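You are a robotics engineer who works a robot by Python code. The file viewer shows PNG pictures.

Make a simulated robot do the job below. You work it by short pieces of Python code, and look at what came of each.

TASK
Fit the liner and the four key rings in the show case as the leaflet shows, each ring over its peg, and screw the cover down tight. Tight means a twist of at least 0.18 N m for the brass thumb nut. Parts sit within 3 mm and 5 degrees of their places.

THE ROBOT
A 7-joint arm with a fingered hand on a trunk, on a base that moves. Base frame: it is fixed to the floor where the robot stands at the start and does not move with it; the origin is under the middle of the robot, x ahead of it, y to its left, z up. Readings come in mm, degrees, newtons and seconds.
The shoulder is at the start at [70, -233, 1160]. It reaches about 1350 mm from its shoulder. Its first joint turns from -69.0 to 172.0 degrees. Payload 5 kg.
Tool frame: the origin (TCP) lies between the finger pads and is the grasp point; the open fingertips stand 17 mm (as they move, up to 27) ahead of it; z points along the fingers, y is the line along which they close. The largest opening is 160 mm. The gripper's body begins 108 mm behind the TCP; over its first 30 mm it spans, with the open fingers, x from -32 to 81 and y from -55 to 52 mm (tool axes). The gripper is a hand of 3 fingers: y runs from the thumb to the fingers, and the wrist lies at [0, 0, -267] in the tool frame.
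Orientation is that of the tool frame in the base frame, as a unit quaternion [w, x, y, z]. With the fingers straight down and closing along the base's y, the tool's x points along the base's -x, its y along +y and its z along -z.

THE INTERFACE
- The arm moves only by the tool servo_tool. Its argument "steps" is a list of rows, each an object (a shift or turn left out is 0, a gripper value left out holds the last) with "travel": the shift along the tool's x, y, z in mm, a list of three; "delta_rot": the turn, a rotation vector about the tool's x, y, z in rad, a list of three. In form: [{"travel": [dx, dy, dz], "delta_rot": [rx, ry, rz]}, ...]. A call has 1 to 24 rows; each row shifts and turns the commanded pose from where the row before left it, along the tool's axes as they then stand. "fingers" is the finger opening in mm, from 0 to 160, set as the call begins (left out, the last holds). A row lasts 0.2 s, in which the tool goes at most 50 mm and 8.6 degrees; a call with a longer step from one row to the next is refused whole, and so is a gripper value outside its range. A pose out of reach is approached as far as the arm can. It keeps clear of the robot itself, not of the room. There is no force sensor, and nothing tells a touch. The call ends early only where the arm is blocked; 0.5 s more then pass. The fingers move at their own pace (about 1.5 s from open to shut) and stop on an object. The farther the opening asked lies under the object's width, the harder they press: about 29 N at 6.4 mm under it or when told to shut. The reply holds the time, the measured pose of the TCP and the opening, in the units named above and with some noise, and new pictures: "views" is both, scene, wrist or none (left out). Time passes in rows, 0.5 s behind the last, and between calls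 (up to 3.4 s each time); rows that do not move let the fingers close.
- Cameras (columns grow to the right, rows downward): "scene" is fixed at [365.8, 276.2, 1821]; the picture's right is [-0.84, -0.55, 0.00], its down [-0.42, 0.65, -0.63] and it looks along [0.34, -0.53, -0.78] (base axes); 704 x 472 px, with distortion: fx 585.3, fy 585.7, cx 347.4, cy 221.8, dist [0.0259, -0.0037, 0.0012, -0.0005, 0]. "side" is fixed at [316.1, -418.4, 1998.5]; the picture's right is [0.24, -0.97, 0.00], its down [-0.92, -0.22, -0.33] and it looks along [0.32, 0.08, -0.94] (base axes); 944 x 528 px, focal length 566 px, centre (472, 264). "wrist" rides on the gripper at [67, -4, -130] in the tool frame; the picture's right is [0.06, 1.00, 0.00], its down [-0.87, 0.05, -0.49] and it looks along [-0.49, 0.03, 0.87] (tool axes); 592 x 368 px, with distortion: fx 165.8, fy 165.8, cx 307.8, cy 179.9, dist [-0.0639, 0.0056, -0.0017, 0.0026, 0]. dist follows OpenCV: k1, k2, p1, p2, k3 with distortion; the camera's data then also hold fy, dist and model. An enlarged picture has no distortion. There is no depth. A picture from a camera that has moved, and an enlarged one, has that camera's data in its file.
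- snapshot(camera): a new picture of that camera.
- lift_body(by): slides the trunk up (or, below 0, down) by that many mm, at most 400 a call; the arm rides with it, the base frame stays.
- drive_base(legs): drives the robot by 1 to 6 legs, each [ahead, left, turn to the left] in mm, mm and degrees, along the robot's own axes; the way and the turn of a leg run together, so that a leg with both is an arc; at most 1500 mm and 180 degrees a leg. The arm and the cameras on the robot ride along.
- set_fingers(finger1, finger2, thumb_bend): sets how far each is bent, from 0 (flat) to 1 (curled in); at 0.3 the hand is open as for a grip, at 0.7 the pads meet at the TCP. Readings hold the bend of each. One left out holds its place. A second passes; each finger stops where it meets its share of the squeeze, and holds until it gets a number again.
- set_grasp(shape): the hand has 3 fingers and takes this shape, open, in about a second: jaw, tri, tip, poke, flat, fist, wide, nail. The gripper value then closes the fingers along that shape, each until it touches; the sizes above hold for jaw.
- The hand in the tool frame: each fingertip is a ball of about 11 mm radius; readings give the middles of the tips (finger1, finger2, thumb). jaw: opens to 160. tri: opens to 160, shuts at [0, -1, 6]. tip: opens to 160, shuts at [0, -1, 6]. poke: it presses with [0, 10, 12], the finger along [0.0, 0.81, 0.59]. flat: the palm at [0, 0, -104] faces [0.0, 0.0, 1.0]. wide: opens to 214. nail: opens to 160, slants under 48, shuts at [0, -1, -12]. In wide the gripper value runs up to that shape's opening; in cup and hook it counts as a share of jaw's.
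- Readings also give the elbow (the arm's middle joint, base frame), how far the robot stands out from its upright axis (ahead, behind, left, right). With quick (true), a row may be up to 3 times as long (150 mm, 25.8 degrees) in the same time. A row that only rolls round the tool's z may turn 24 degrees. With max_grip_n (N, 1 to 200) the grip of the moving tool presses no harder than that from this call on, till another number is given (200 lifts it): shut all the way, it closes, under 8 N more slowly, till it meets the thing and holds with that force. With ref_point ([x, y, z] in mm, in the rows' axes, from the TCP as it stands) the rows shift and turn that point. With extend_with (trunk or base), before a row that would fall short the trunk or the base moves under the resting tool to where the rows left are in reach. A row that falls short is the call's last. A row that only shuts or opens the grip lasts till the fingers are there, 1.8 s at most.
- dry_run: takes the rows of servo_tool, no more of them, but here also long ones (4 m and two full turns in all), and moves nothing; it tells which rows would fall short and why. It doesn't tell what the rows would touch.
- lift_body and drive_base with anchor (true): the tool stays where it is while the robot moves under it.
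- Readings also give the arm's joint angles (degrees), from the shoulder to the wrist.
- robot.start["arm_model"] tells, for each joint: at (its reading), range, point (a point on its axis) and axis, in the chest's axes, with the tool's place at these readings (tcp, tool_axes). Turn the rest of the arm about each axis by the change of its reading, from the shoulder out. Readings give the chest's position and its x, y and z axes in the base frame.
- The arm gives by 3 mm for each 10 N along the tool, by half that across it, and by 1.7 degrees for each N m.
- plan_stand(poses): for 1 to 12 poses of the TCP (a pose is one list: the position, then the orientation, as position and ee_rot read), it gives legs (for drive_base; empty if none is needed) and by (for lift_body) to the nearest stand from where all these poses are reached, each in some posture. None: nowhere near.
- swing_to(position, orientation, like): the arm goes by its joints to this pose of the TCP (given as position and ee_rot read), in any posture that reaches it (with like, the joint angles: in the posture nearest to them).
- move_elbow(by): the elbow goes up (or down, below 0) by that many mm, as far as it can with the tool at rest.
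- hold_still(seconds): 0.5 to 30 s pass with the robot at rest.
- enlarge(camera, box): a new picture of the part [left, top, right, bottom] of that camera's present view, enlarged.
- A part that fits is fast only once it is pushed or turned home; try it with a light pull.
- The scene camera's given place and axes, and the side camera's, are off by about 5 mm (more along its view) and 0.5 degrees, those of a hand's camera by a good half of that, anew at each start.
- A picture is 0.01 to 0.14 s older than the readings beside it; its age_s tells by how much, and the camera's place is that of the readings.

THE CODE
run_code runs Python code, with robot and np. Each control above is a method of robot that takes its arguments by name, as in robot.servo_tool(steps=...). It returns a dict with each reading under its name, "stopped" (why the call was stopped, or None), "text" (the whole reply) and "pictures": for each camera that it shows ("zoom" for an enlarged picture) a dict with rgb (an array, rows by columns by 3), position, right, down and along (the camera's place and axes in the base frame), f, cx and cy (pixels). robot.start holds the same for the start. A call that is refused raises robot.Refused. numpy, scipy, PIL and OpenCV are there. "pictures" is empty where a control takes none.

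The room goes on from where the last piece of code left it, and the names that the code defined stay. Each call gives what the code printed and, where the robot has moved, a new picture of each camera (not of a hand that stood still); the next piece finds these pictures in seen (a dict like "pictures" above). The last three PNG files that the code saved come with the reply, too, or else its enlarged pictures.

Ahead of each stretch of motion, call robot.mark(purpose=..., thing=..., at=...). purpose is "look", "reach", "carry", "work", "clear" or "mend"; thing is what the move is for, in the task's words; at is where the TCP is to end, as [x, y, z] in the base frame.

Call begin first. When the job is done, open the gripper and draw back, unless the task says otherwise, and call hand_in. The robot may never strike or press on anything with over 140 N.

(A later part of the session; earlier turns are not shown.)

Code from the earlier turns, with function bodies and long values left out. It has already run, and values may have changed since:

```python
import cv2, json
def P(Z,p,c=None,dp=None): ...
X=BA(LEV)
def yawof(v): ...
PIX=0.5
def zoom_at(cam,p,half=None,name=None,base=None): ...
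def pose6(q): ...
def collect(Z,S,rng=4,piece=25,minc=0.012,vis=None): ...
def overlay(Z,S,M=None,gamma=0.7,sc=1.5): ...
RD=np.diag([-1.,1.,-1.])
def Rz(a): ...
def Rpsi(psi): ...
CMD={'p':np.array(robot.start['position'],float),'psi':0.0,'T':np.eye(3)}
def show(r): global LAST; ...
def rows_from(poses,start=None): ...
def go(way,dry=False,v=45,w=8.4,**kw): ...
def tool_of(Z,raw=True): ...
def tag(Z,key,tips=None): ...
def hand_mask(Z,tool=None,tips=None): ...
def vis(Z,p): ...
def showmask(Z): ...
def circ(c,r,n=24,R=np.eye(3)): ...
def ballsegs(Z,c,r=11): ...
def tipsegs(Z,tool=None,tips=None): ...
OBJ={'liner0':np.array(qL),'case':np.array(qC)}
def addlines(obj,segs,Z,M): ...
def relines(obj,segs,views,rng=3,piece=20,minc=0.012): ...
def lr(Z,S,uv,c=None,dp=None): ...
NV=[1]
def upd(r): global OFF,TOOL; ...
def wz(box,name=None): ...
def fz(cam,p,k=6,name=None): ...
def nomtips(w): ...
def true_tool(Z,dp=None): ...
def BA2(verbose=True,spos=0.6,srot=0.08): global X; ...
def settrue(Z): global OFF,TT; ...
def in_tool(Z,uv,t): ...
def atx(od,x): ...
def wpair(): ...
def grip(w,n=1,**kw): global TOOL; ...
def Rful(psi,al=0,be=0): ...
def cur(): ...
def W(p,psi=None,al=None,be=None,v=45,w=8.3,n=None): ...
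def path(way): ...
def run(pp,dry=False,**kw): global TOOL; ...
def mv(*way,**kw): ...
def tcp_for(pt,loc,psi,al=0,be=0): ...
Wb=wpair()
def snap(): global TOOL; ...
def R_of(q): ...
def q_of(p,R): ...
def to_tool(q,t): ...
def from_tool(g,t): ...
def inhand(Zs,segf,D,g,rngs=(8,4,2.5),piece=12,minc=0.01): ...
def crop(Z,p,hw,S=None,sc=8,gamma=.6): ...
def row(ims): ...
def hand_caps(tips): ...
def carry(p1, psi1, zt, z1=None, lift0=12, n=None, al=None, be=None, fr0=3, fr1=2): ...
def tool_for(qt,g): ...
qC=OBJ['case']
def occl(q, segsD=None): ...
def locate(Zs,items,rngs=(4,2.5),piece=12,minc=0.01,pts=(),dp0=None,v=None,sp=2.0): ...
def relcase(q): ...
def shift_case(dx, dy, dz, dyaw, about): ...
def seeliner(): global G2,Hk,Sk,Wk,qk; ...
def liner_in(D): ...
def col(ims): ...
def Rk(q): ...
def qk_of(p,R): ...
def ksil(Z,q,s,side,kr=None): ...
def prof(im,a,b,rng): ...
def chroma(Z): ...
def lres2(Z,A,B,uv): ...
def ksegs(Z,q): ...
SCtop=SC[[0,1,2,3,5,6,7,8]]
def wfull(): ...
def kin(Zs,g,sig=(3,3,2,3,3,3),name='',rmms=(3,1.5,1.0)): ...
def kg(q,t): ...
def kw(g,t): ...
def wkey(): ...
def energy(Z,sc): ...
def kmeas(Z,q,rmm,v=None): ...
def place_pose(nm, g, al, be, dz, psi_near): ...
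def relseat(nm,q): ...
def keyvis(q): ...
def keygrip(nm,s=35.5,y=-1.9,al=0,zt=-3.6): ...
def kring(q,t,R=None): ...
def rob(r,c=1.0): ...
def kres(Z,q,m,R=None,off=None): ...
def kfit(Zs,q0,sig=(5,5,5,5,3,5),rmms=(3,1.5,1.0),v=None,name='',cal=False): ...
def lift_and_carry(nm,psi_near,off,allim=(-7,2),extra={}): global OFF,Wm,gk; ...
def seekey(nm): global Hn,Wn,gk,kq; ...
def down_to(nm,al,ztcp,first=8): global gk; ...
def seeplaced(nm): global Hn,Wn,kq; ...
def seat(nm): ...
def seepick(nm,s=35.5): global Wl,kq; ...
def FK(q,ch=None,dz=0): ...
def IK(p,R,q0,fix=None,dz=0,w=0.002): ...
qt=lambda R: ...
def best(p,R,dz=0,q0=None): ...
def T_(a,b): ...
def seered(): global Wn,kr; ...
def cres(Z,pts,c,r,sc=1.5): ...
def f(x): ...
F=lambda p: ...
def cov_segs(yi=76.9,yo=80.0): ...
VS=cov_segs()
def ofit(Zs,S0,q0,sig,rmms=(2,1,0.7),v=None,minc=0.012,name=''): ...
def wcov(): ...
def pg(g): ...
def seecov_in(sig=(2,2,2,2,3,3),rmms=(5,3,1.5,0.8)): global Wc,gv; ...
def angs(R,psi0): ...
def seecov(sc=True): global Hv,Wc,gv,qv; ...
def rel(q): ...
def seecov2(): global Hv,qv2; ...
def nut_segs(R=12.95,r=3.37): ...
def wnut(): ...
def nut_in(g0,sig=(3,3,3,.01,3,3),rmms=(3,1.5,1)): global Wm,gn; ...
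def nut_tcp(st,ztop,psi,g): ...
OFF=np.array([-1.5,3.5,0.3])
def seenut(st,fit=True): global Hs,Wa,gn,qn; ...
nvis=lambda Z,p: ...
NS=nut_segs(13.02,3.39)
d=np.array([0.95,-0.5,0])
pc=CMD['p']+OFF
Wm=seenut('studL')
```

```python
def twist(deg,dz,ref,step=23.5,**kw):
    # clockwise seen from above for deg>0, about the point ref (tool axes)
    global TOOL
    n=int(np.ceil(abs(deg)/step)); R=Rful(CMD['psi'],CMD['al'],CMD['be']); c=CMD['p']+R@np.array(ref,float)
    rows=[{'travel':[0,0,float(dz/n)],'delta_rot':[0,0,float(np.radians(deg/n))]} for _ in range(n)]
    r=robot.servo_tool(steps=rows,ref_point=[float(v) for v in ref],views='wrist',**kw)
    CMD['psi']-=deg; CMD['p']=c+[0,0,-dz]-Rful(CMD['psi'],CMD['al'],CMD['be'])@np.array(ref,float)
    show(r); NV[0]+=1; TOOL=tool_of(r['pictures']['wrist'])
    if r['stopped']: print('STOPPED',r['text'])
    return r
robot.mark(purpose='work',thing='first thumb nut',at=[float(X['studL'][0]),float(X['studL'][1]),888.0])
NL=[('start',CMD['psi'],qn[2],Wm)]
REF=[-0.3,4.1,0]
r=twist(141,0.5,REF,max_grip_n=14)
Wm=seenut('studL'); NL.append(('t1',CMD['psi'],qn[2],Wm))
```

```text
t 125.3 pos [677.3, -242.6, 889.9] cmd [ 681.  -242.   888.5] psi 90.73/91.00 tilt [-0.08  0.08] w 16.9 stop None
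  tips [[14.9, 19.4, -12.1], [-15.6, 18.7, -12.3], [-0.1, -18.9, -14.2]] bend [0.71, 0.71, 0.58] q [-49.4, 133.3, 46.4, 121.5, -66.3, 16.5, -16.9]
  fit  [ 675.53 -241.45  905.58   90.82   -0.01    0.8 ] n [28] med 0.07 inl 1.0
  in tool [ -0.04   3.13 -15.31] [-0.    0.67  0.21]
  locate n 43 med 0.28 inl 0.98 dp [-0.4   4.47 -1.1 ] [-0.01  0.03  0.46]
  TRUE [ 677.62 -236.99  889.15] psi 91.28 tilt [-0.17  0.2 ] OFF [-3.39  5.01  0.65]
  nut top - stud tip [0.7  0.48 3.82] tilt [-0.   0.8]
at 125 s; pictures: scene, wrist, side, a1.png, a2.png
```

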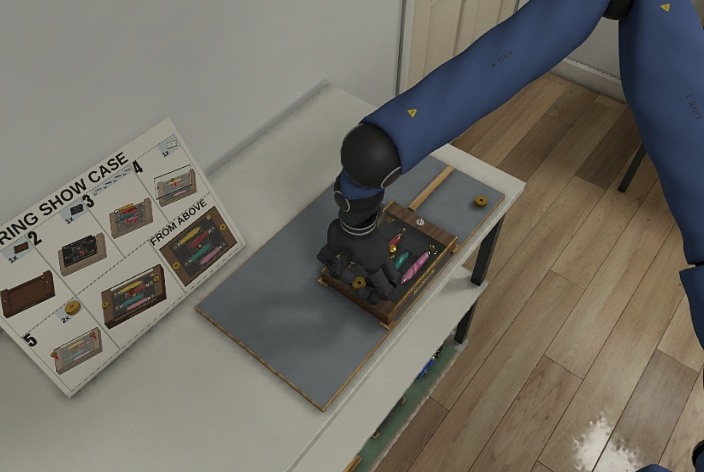

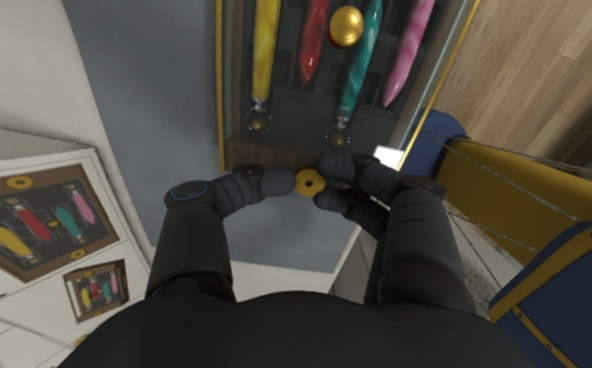

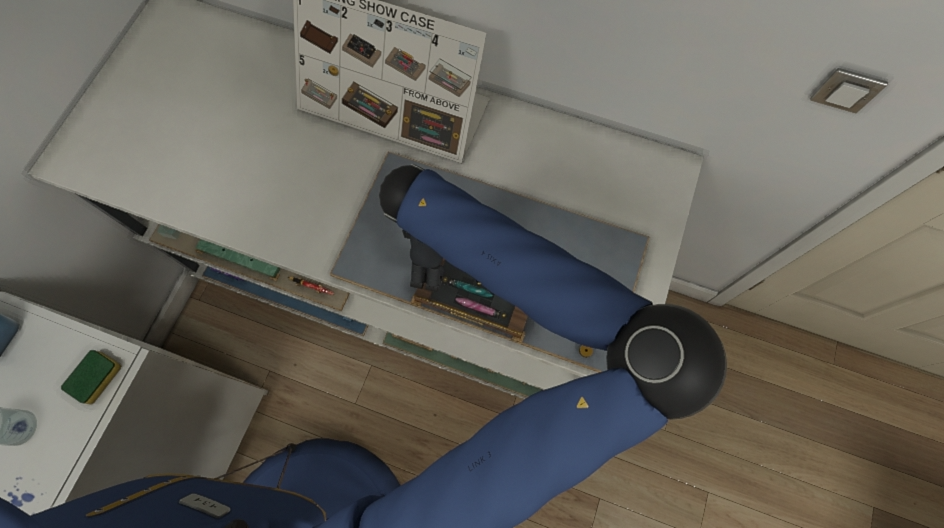

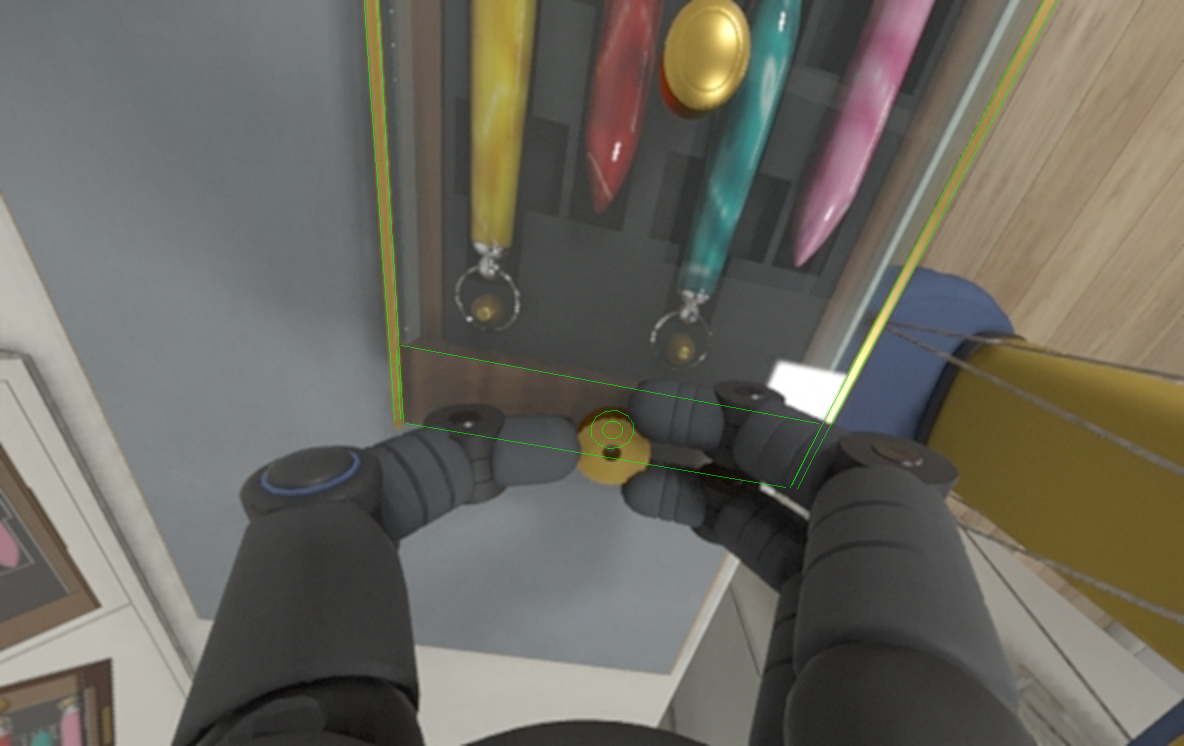

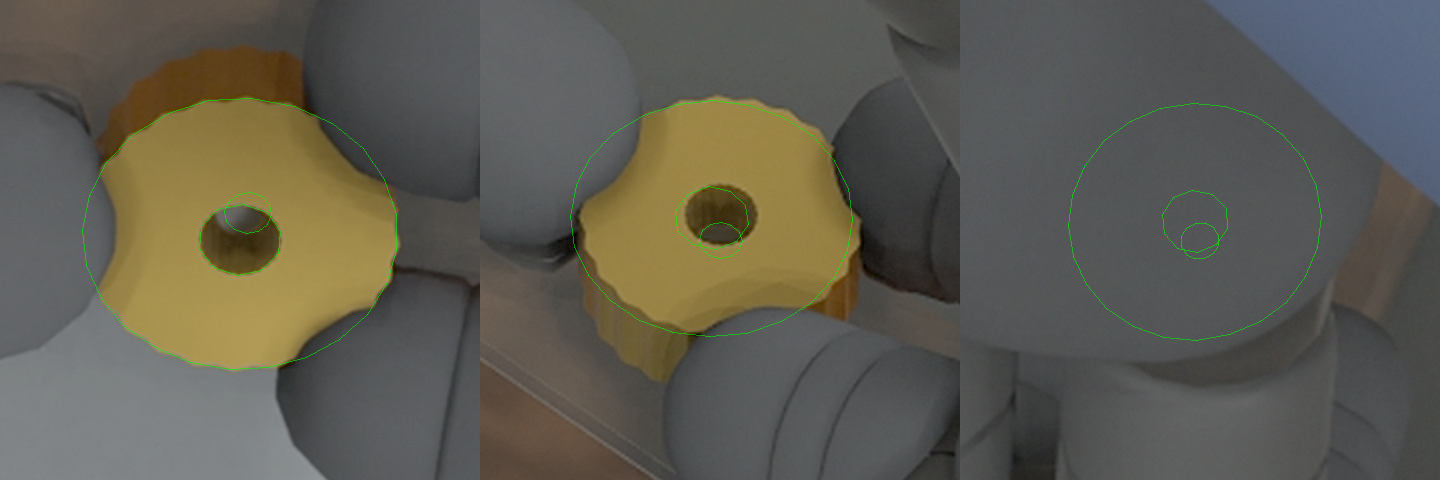

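```python
def nutz(st,z0):
    Z=zoom_at('scene',X[st],10,None,base=robot.start['pictures']['scene']); Z['tool']=TT; Z['tips']=np.array(LAST['fingertips'])
    q=ofit([Z],NS[24:],np.r_[X[st][:2],z0,0,0,0],(.05,.05,3,.01,.01,.01),rmms=(1.2,.8,.5),v=nvis,name='scene z'); return q[2],Z,q
z1,Z1,q=nutz('studL',904.7); print(z1-X['studL'][2])
def covfit():
    Hv=[fz('scene',qC[:3]+[0,70,0],5),fz('scene',qC[:3]+[0,-70,0],5)]
    for Z in Hv: Z['tool']=TT; Z['tips']=np.array(LAST['fingertips'])
    q=ofit(Hv,VS,OBJ['cover'],(2,2,.3,1,.1,.1),rmms=(1.5,0.8),name='cover'); rel(q)
    qq=ofit(Hv,SCtop,np.r_[qC,0,0],(2,2,.1,1,.01,.01),rmms=(1.5,0.8),name='case'); print(qC)
    row([overlay(Z,np.r_[pose6(q)(VS),pose6(qq)(SCtop)],sc=1.2) for Z in Hv]).save('a2.png'); return q
qcv=covfit()
crop(Z1,X['studL'],120,pose6(q)(NS),sc=4).save('a1.png')
```

```text
fit scene z [ 673.83 -237.55  904.94    0.     -0.     -0.  ] n [10] med 0.04 inl 1.0
4.292962583343183
  fit cover [ 662.81 -338.73  887.77   83.89    0.25   -0.02] n [20, 28] med 0.26 inl 0.94
  eyelet-stud L [ -0.19   0.42 -12.43] R [ -0.12   0.39 -13.27] tilt [ 0.25 -0.02]
  fit case [ 663.11 -339.36  883.18   -7.02   -0.     -0.  ] n [2, 4] med 0.38 inl 0.83
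[ 662.883 -339.103  883.177   -6.148]
at 125 s; pictures: a2.png, a1.png
```

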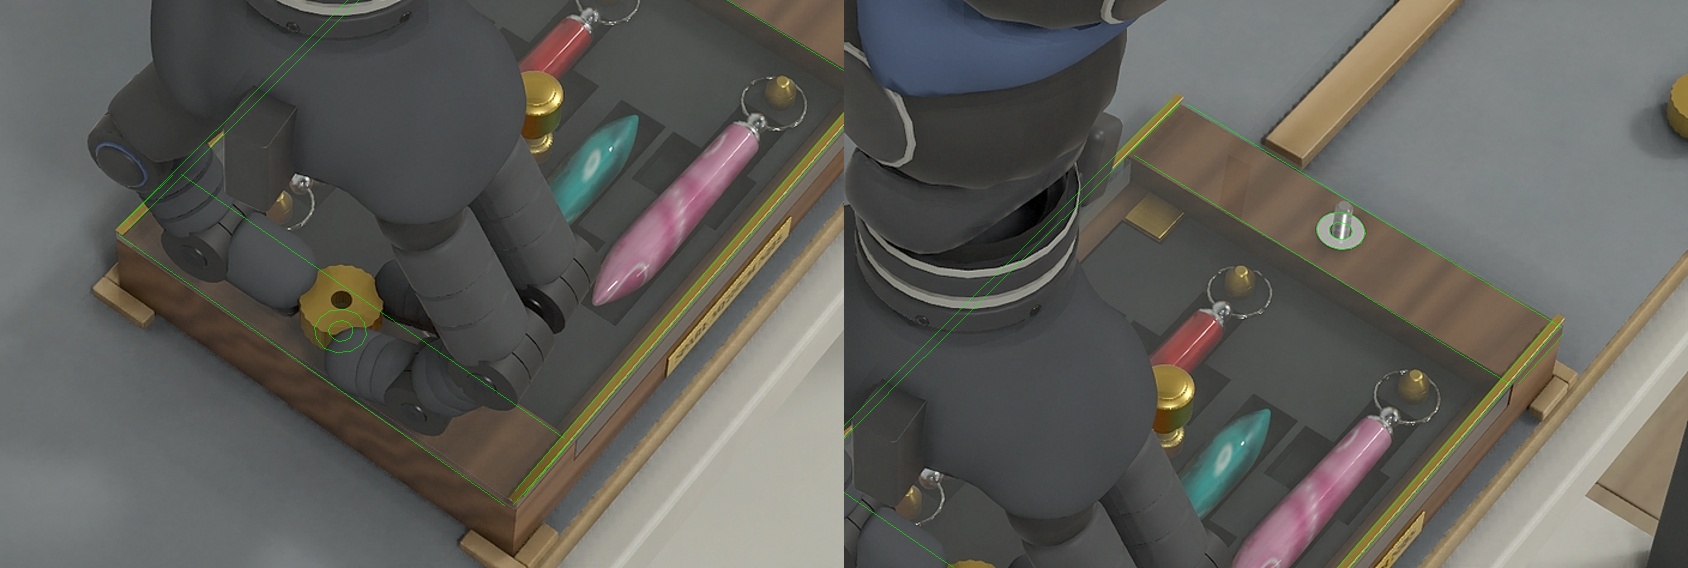

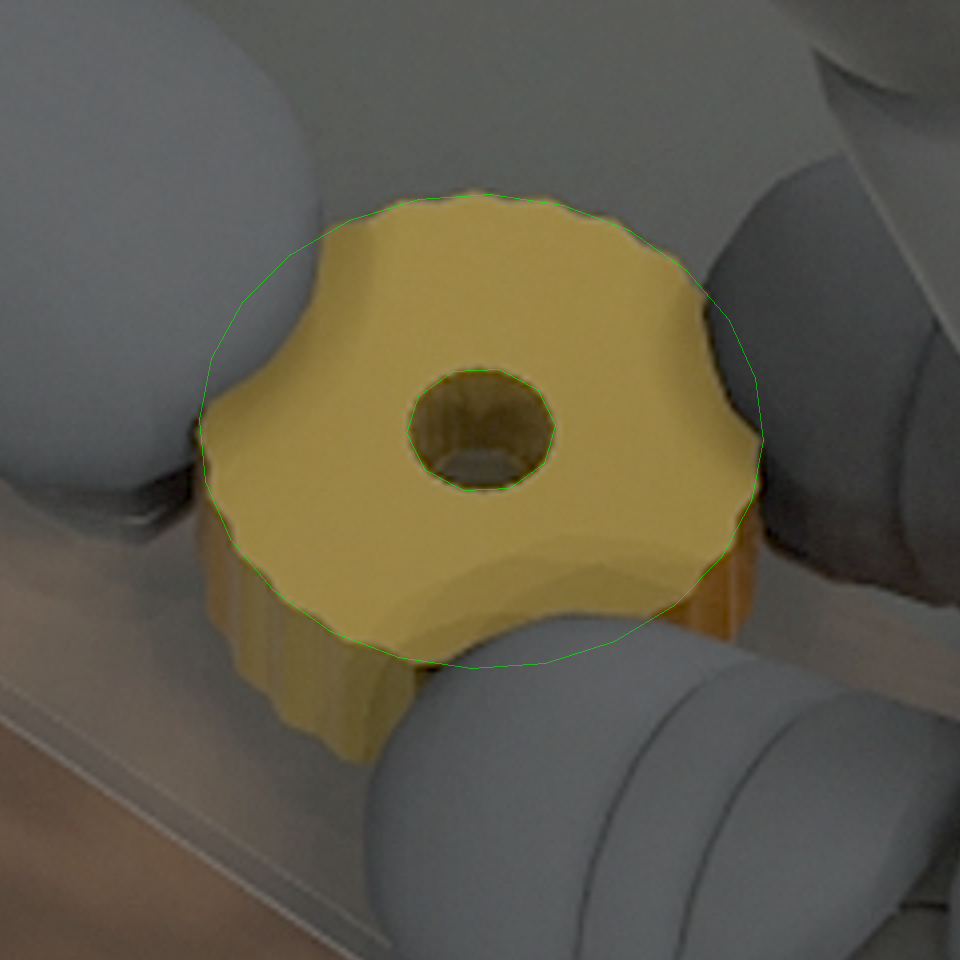

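```python
def knurl(Z,q):
    # phase of the knurl's flutes (degrees, in the world) from the top rim
    th=np.radians(np.arange(0,360,1.)); rs=np.arange(12.2,13.9,0.05)
    pts=q[:3]+np.stack([np.cos(th)[:,None]*rs,np.sin(th)[:,None]*rs,0*th[:,None]*rs],-1)
    uv=P(Z,pts).astype(np.float32); im=cv2.remap(Z['rgb'].astype(np.float32),uv[...,0]-PIX,uv[...,1]-PIX,cv2.INTER_LINEAR)
    g=np.linalg.norm(np.gradient(im,axis=1),axis=2); w=g**2; r=(w*rs).sum(1)/w.sum(1); ok=g.max(1)>np.percentile(g.max(1),45)
    from scipy.ndimage import gaussian_filter1d
    r=r-gaussian_filter1d(r*ok,8,mode='wrap')/(gaussian_filter1d(ok*1.,8,mode='wrap')+1e-6)
    A={n:(np.clip(r,-.3,.3)*ok*np.exp(1j*n*th)).sum()/ok.sum() for n in range(18,33)}
    n=max(A,key=lambda k:abs(A[k])); return n,round(abs(A[n]),3),round(np.degrees(np.angle(A[24]))/24%15,2),round(abs(A[24]),3)
def look(st,tag=''):
    global gn,Wm,TT,OFF,zn,Zn
    Wm=wnut(); Wm.pop('dp',None)
    qw=ofit([Wm],NS,from_tool((gn[0],RD.T),TOOL),(2,2,2,.01,1,1),rmms=(2,1.2,.8),v=nvis); gn=to_tool(qw,TOOL)
    Zn=zoom_at('scene',X[st],10,None,base=robot.start['pictures']['scene'])
    q=ofit([Zn],NS[24:],np.r_[X[st][:2],zn,0,0,0],(.05,.05,2,.01,.01,.01),rmms=(1.2,.8,.5),v=nvis,name='scene z'); zn=q[2]
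    TT=(q[:3]-TOOL[1]@gn[0],TOOL[1]); OFF=TT[0]-CMD['p']
    kw_=knurl(Wm,qw); psi=yawof(-TOOL[1][:,0])
    print(' ',tag,'nut top %.2f'%zn,'in tool',gn[0].round(2),'TCP',TT[0].round(2),'OFF',OFF.round(2),'knurl wrist',kw_,'in hand %.2f'%((kw_[2]-psi)%15),'scene',knurl(Zn,q))
    row([crop(Wm,qw[:3],150,pose6(qw)(NS),sc=2),crop(Zn,X[st],120,pose6(q)(NS),sc=2.5)]).save('a1.png')
zn=z1; look('studL','before')
r=twist(178,0.5,REF)
look('studL','after 319')
```

```text
fit  [ 675.53 -241.48  905.63   90.82   -0.01    0.53] n [28] med 0.07 inl 1.0
  fit scene z [ 673.83 -237.55  904.94    0.     -0.     -0.  ] n [10] med 0.03 inl 1.0
  before nut top 904.94 in tool [ -0.01   3.13 -15.36] TCP [ 676.92 -237.46  889.58] OFF [-4.09  4.54  1.08] knurl wrist (24, np.float64(0.078), np.float64(2.96), np.float64(0.078)) in hand 2.14 scene (24, np.float64(0.079), np.float64(3.49), np.float64(0.079))
t 127.5 pos [668.5, -242.3, 889.7] cmd [ 672.8 -241.7  888. ] psi -87.41/-87.00 tilt [0. 0.] w 16.8 stop None
  tips [[15.1, 17.6, -11.9], [-15.6, 18.7, -12.3], [-0.1, -18.9, -14.2]] bend [0.72, 0.72, 0.58] q [-52.8, 130.9, 52.0, 122.4, -70.6, 15.0, 161.2]
  fit  [ 673.91 -241.17  905.54  -87.25    0.14   -0.26] n [28] med 0.09 inl 1.0
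  fit scene z [ 673.83 -237.55  904.41   -0.     -0.     -0.  ] n [10] med 0.05 inl 1.0
  after 319 nut top 904.41 in tool [ -0.2    3.02 -15.72] TCP [ 670.84 -237.49  888.68] OFF [-1.96  4.2   0.68] knurl wrist (24, np.float64(0.086), np.float64(4.01), np.float64(0.086)) in hand 1.26 scene (24, np.float64(0.086), np.float64(4.42), np.float64(0.086))
at 128 s; pictures: scene, wrist, side, a1.png
```

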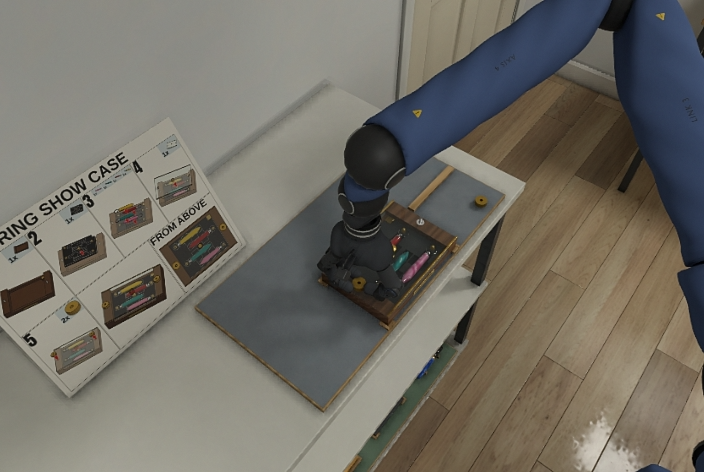

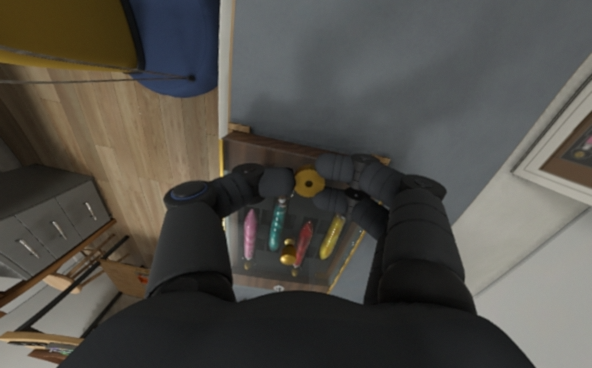

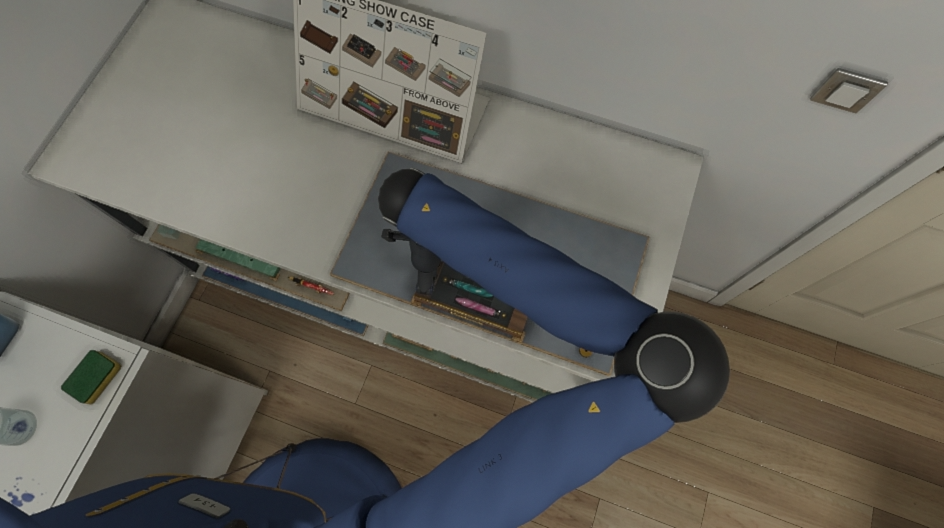

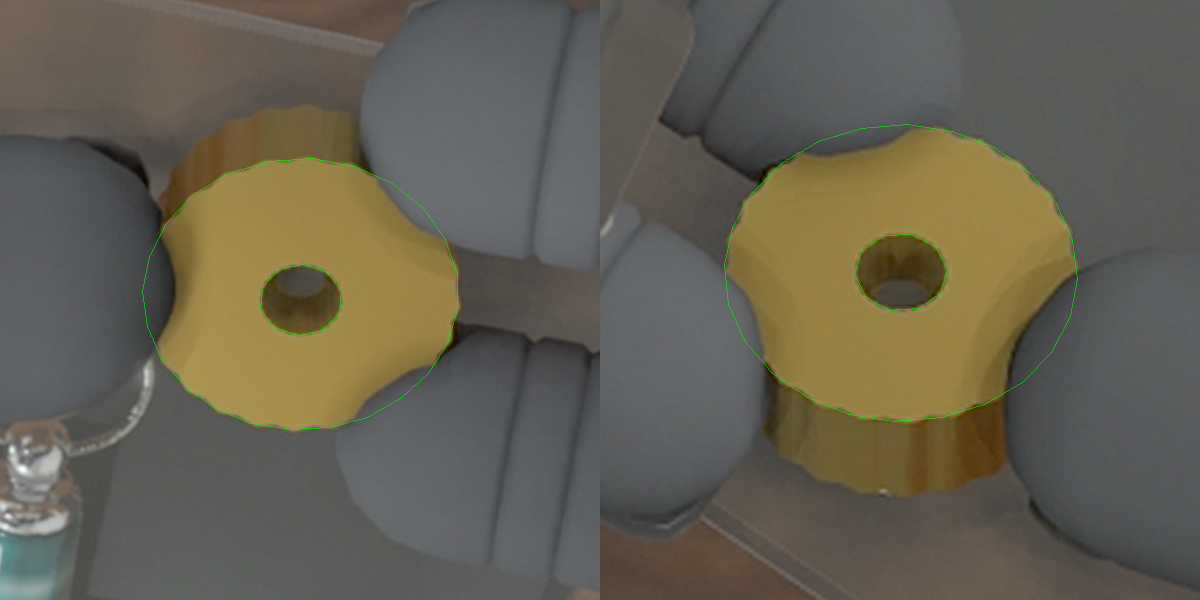

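```python
def twist(deg,dz,ref,step=23.8,wait=0,shift=None,**kw):
    global TOOL
    n=int(np.ceil(abs(deg)/step)); R=Rful(CMD['psi'],CMD['al'],CMD['be']); c=CMD['p']+R@np.array(ref,float)
    rows=[{'travel':[0,0,0]}]*wait+[{'travel':[0,0,float(dz/n)],'delta_rot':[0,0,float(np.radians(deg/n))]} for _ in range(n)]
    r=robot.servo_tool(steps=rows,ref_point=[float(v) for v in ref],views='wrist',**kw)
    CMD['psi']-=deg; CMD['p']=c+[0,0,-dz]-Rful(CMD['psi'],CMD['al'],CMD['be'])@np.array(ref,float)
    show(r); NV[0]+=1; TOOL=tool_of(r['pictures']['wrist'])
    if r['stopped']: print('STOPPED',r['text'])
    return r
r=twist(-322,-0.3,REF,wait=1,fingers=30)
look('studL','unwound')
```

```text
t 132.1 pos [670.2, -238.4, 888.3] cmd [ 673.7 -239.2  888.3] psi -124.97/235.00 tilt [0.1  0.05] w 28.0 stop None
  tips [[15.2, 25.4, -11.0], [-15.1, 25.8, -11.6], [1.2, -27.4, -13.3]] bend [0.68, 0.68, 0.53] q [-41.2, 140.3, 32.7, 123.3, -53.6, 18.4, -157.9]
  fit  [ 674.63 -241.7   905.24 -124.94   -0.22   -0.1 ] n [34] med 0.12 inl 1.0
  fit scene z [ 673.83 -237.55  904.41   -0.     -0.      0.  ] n [10] med 0.04 inl 1.0
  unwound nut top 904.41 in tool [ -1.2    3.86 -16.75] TCP [ 671.36 -234.38  887.66] OFF [-2.37  4.79 -0.64] knurl wrist (24, np.float64(0.09), np.float64(4.45), np.float64(0.09)) in hand 9.39 scene (24, np.float64(0.074), np.float64(3.53), np.float64(0.074))
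at 132 s; pictures: scene, wrist, side, a1.png
```

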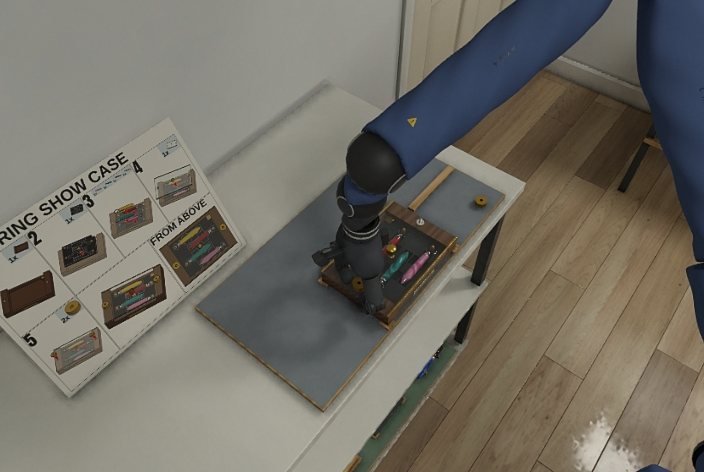

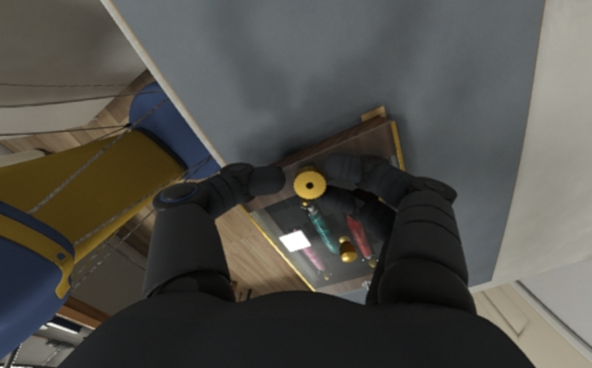

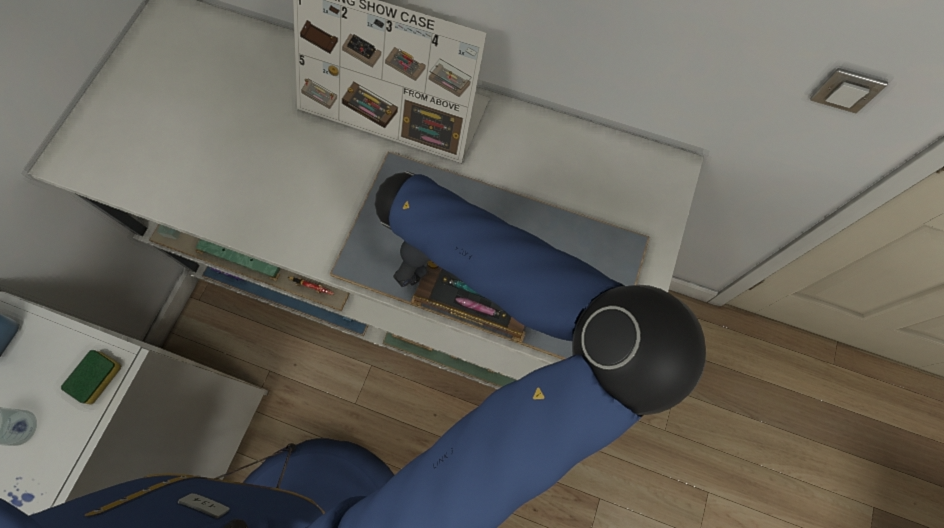

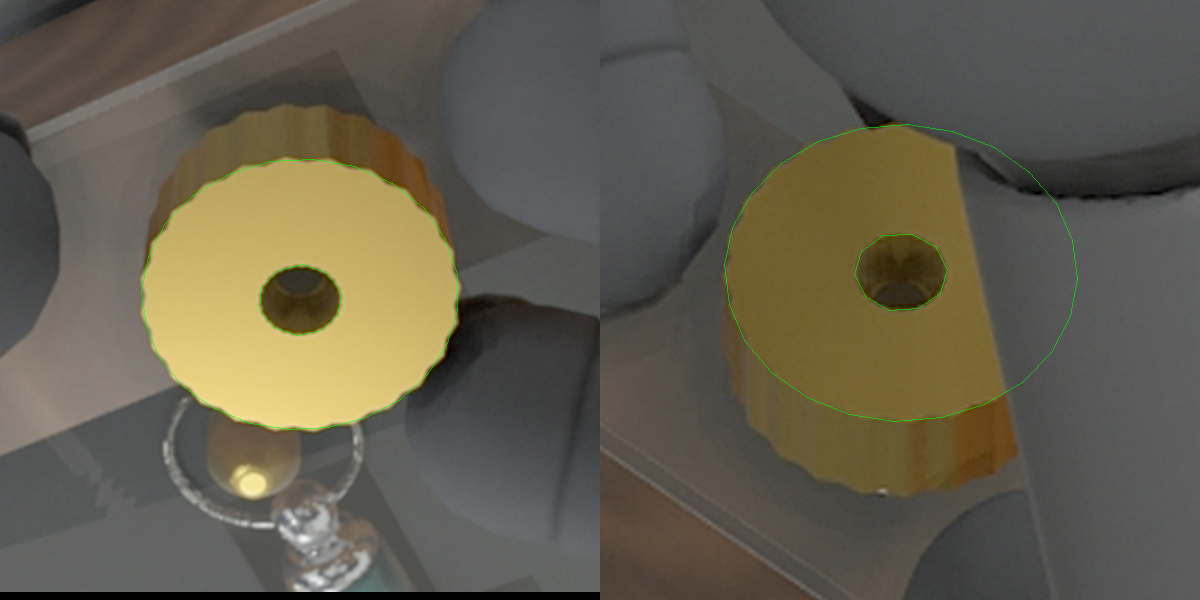

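```python
def twist(deg,dz,ref,step=23.8,wait=0,shift=None,post=None,**kw):
    global TOOL
    n=int(np.ceil(abs(deg)/step)); R=Rful(CMD['psi'],CMD['al'],CMD['be']); rows=[]
    if shift is not None: rows.append({'travel':[float(v) for v in shift]}); CMD['p']=CMD['p']+R@np.array(shift,float)
    c=CMD['p']+R@np.array(ref,float)
    rows+=[{'travel':[0,0,0]}]*wait+[{'travel':[0,0,float(dz/n)],'delta_rot':[0,0,float(np.radians(deg/n))]} for _ in range(n)]
    r=robot.servo_tool(steps=rows,ref_point=[float(v) for v in ref],views='wrist',**kw)
    CMD['psi']-=deg; CMD['p']=c+[0,0,-dz]-Rful(CMD['psi'],CMD['al'],CMD['be'])@np.array(ref,float)
    show(r); NV[0]+=1; TOOL=tool_of(r['pictures']['wrist'])
    if r['stopped']: print('STOPPED',r['text'])
    return r
def cshift(ztcp): return [gn[0][0]+0.2,gn[0][1]-3.0,TT[0][2]-ztcp]
r=twist(322,0.8,REF,shift=cshift(889.2),wait=1,fingers=8,max_grip_n=14)
look('studL','after 641')
```

```text
t 136.1 pos [669.9, -242.6, 887.5] cmd [ 672.9 -243.   889. ] psi -87.57/-87.00 tilt [-0.    0.16] w 13.8 stop None
  tips [[14.2, 16.0, -10.7], [-14.6, 18.0, -12.2], [0.0, -20.2, -14.6]] bend [0.72, 0.72, 0.57] q [-53.6, 130.5, 53.1, 122.3, -71.5, 14.8, 161.2]
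  fit  [ 674.14 -243.17  904.09  -87.37    0.11   -0.23] n [28] med 0.1 inl 1.0
  fit scene z [ 673.67 -237.56  904.41    0.     -0.     -0.  ] n [10] med 0.25 inl 1.0
  after 641 nut top 904.41 in tool [ -0.46   1.75 -15.68] TCP [ 671.92 -237.23  888.73] OFF [-1.02  5.77 -0.31] knurl wrist (24, np.float64(0.09), np.float64(3.93), np.float64(0.09)) in hand 1.30 scene (24, np.float64(0.083), np.float64(4.6), np.float64(0.083))
at 136 s; pictures: scene, wrist, side, a1.png
```

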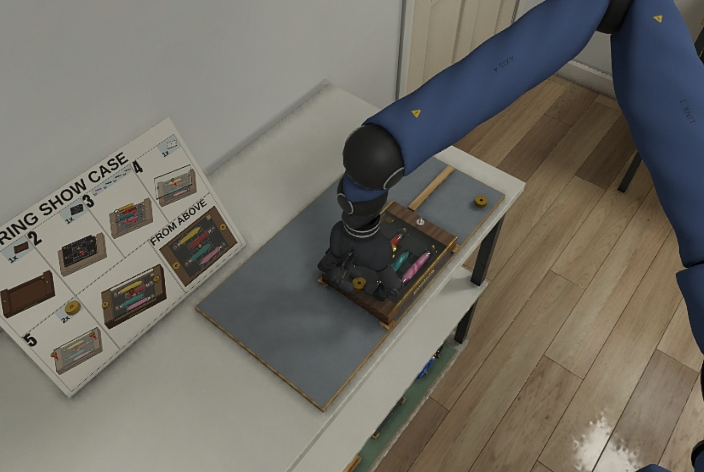

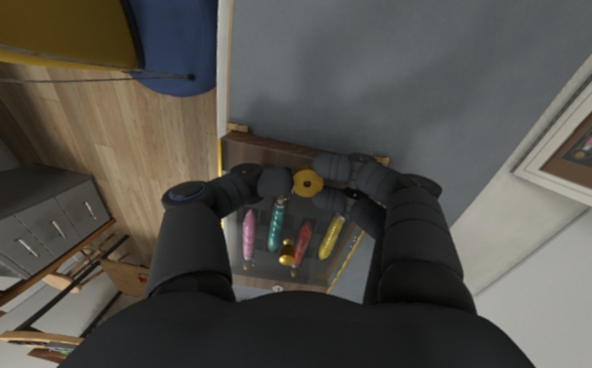

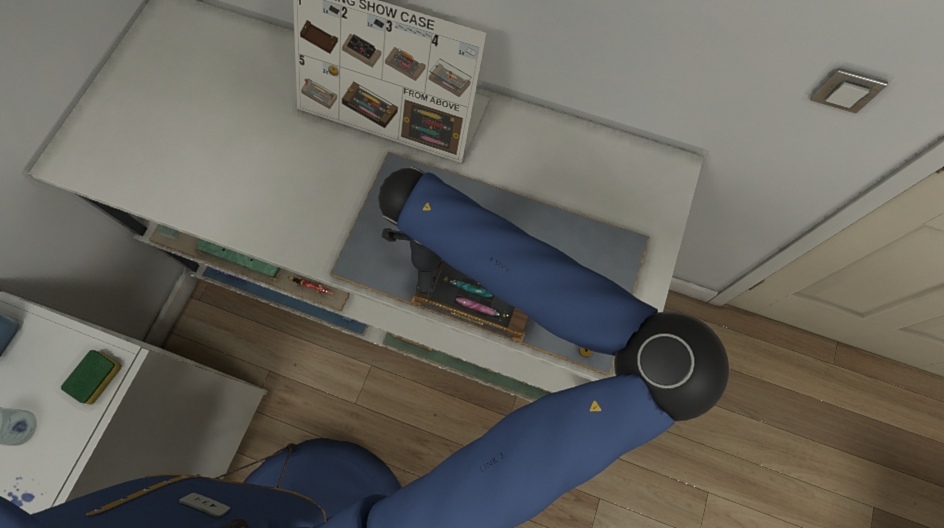

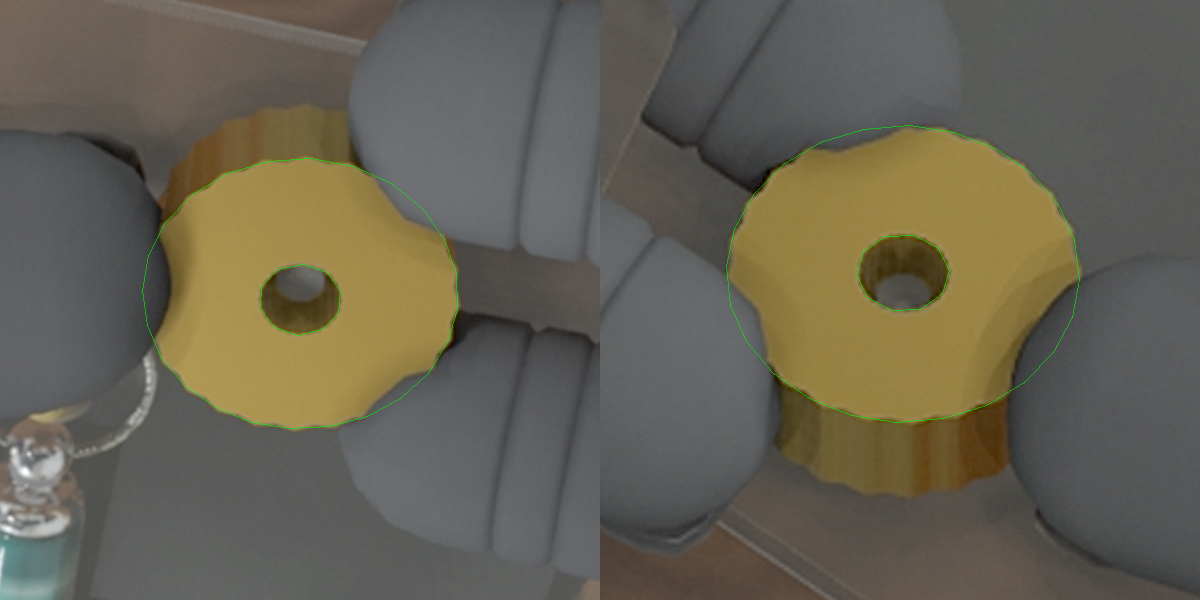

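```python
def bore():
    global Wb,Zb
    qw=from_tool(gn,TOOL)
    u,v=P(Wm,qw[:3]); Wb=wz([299,175,319,193]); Wb.pop('dp',None)
    ims=[]
    S=[circ(qw[:3],3.39,24)]+[circ(qw[:3]-[0,0,d],2.0,24) for d in(2,3,4)]
    overlay(Wb,np.concatenate(S),sc=2,gamma=.55).save('a1.png')
bore()
qcv=covfit()
Zb=zoom_at('scene',X['studL'],30,None,base=robot.start['pictures']['scene']); overlay(Zb,[],sc=1.3,gamma=.55).save('a3.png')
```

```text
fit cover [ 662.87 -338.52  887.78   83.71   -0.16    0.06] n [22, 29] med 0.21 inl 0.98
  eyelet-stud L [  0.17   0.63 -13.17] R [ -0.39   0.6  -12.52] tilt [-0.16  0.06]
  fit case [ 663.15 -339.89  883.18   -7.07   -0.     -0.  ] n [1, 4] med 0.14 inl 1.0
[ 662.883 -339.103  883.177   -6.148]
at 136 s; pictures: a1.png, a2.png, a3.png
```

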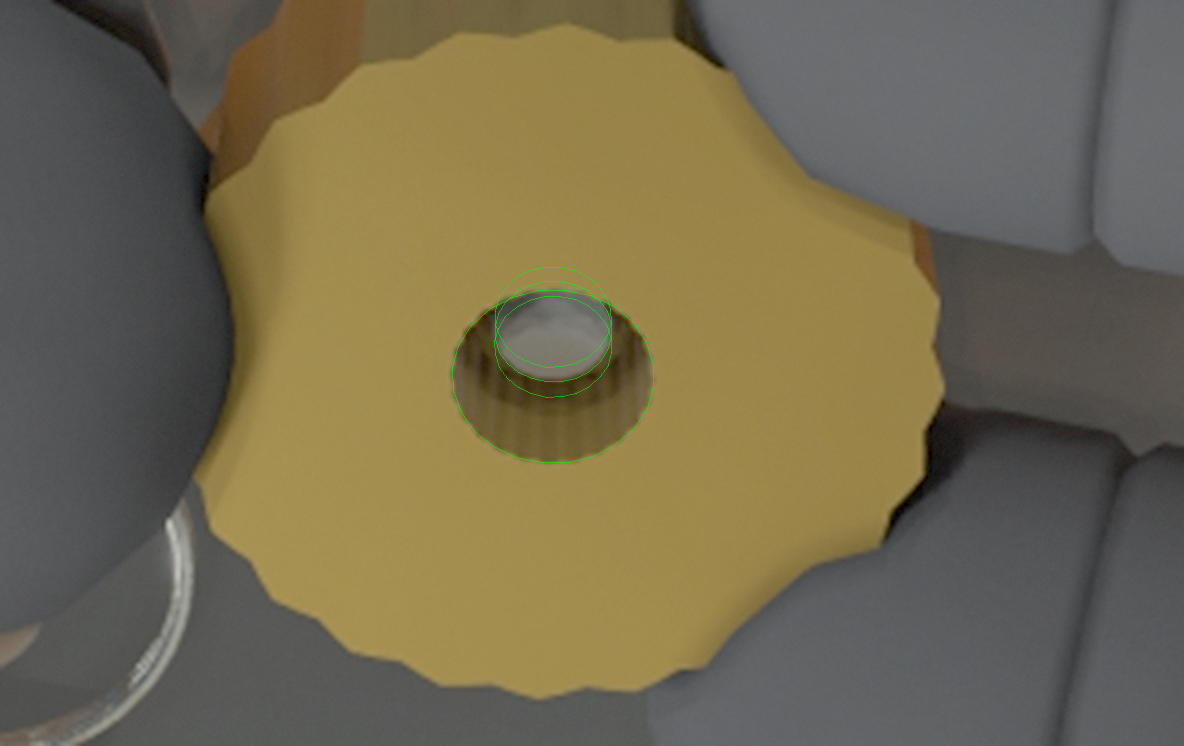

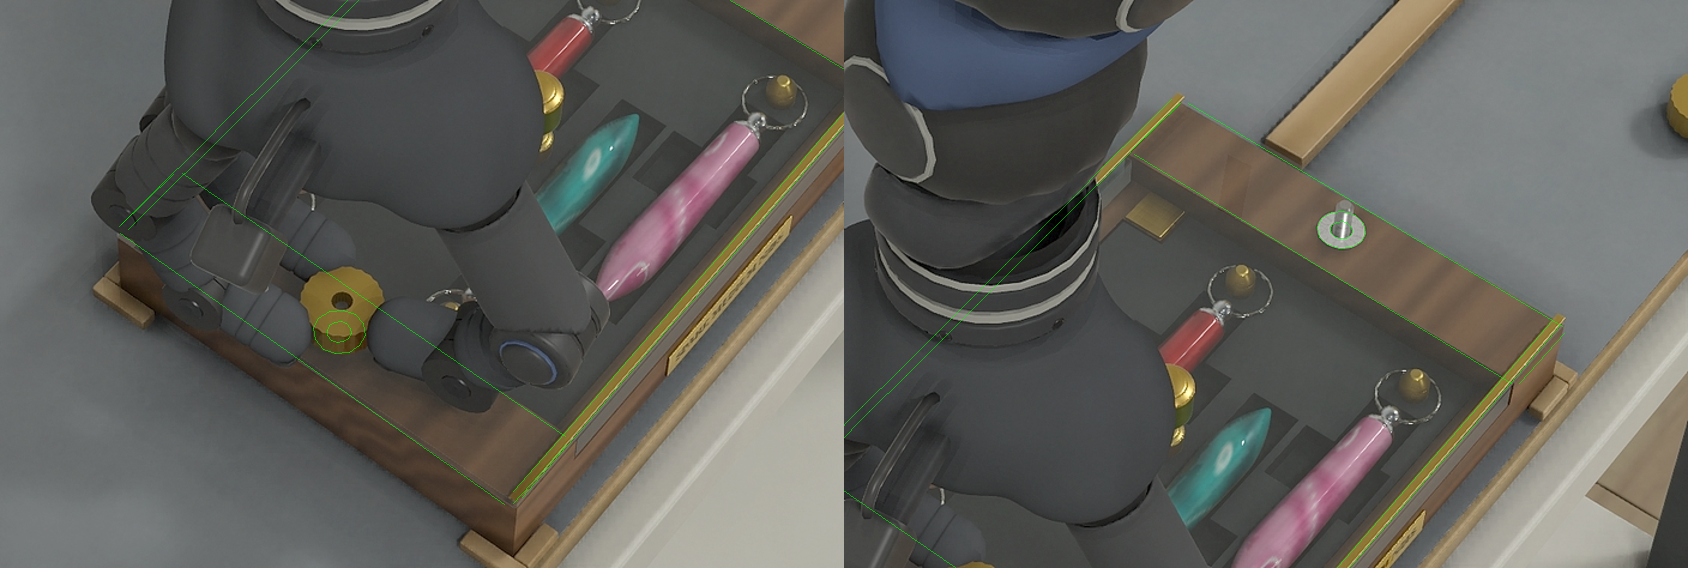

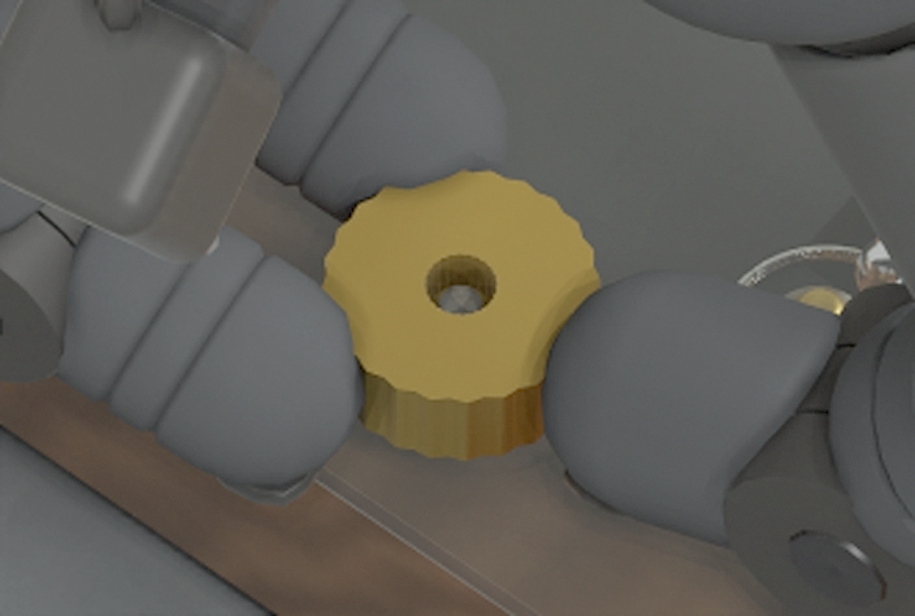

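```python
def depth(d0):
    global Wb
    qw=from_tool(gn,TOOL); Wb=wz([297,173,321,195]); Wb.pop('dp',None)
    qh=ofit([Wb],circ(np.zeros(3),3.39*1.004,20),qw,(1,1,.01,.01,.01,.01),rmms=(.8,.4),v=nvis,name='bore')
    xt=TOOL[1][:,0]; a0=np.arctan2(-xt[1],-xt[0]); th=a0+np.radians(np.arange(-60,61,10.)); best=[]
    im=cv2.GaussianBlur(Wb['rgb'].astype(np.float32),(0,0),1.0)
    for d in np.arange(max(-1,d0-1.6),d0+1.0,0.02):
        v=[]
        for r in(1.85,2.15):
            uv=P(Wb,qh[:3]+np.c_[np.cos(th)*r,np.sin(th)*r,-d+0*th]).astype(np.float32)
            v.append(cv2.remap(im,uv[None,:,0]-PIX,uv[None,:,1]-PIX,cv2.INTER_LINEAR)[0])
        best.append(((v[0]-v[1])[:,2].mean(),d))
    m,d=max(best)
    return d,overlay(Wb,np.r_[circ(qh[:3],3.39,24),circ(qh[:3]-[0,0,d],2.0,24)],sc=1.3,gamma=.55)
def look(st,tag=''):
    global gn,Wm,TT,OFF,zn,dep,KP
    Wm=wnut(); Wm.pop('dp',None)
    qw=ofit([Wm],NS,from_tool((gn[0],RD.T),TOOL),(2,2,2,.01,1,1),rmms=(2.5,1.2,.8),v=nvis); gn=to_tool(qw,TOOL)
    dep,I=depth(dep); zn=X[st][2]+dep
    TT=(np.r_[X[st][:2],zn]-TOOL[1]@gn[0],TOOL[1]); OFF=TT[0]-CMD['p']
    kw_=knurl(Wm,qw); psi=yawof(-TOOL[1][:,0]); KP=(kw_[2],(kw_[2]-psi)%15)
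    print(' ',tag,'depth %.2f'%dep,'in tool',gn[0].round(2),'TCP',TT[0].round(2),'OFF',OFF.round(2),'knurl world %.2f in hand %.2f'%KP,'psi %.2f cmd %.2f'%(psi,(CMD['psi']+180)%360-180))
    row([crop(Wm,qw[:3],150,pose6(qw)(NS),sc=1.6),I]).save('a1.png')
dep=3.0; look('studL','now')
myref=lambda: [gn[0][0],gn[0][1]+1.1,0]
r=twist(-322,-0.9,myref(),wait=1,fingers=34)
look('studL','unwound')
```

```text
fit  [ 674.15 -243.2   904.05  -87.37    0.08   -0.23] n [28] med 0.09 inl 1.0
  fit bore [ 674.1  -243.2   904.05  -87.37    0.08   -0.23] n [20] med 0.1 inl 1.0
  now depth 3.22 in tool [ -0.48   1.75 -15.63] TCP [ 672.07 -237.2   888.23] OFF [-0.86  5.8  -0.81] knurl world 3.96 in hand 1.33 psi -87.37 cmd -87.00
t 140.7 pos [669.4, -241.6, 888.8] cmd [ 673.7 -241.3  889.9] psi -125.08/235.00 tilt [0. 0.] w 34.5 stop None
  tips [[15.4, 28.0, -11.2], [-15.0, 28.1, -11.0], [-0.1, -28.5, -13.2]] bend [0.66, 0.66, 0.52] q [-42.0, 139.0, 34.4, 123.1, -55.6, 18.3, -158.7]
  fit  [ 673.63 -241.67  904.96 -124.94   -0.2     0.07] n [34] med 0.09 inl 1.0
  fit bore [ 673.6  -241.63  904.96 -124.94   -0.2     0.07] n [20] med 0.09 inl 1.0
  unwound depth 3.18 in tool [  0.98   2.22 -14.77] TCP [ 671.44 -237.09  889.06] OFF [-2.31  4.21 -0.88] knurl world 4.22 in hand 9.16 psi -124.94 cmd -125.00
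at 141 s; pictures: scene, wrist, side, a1.png
```

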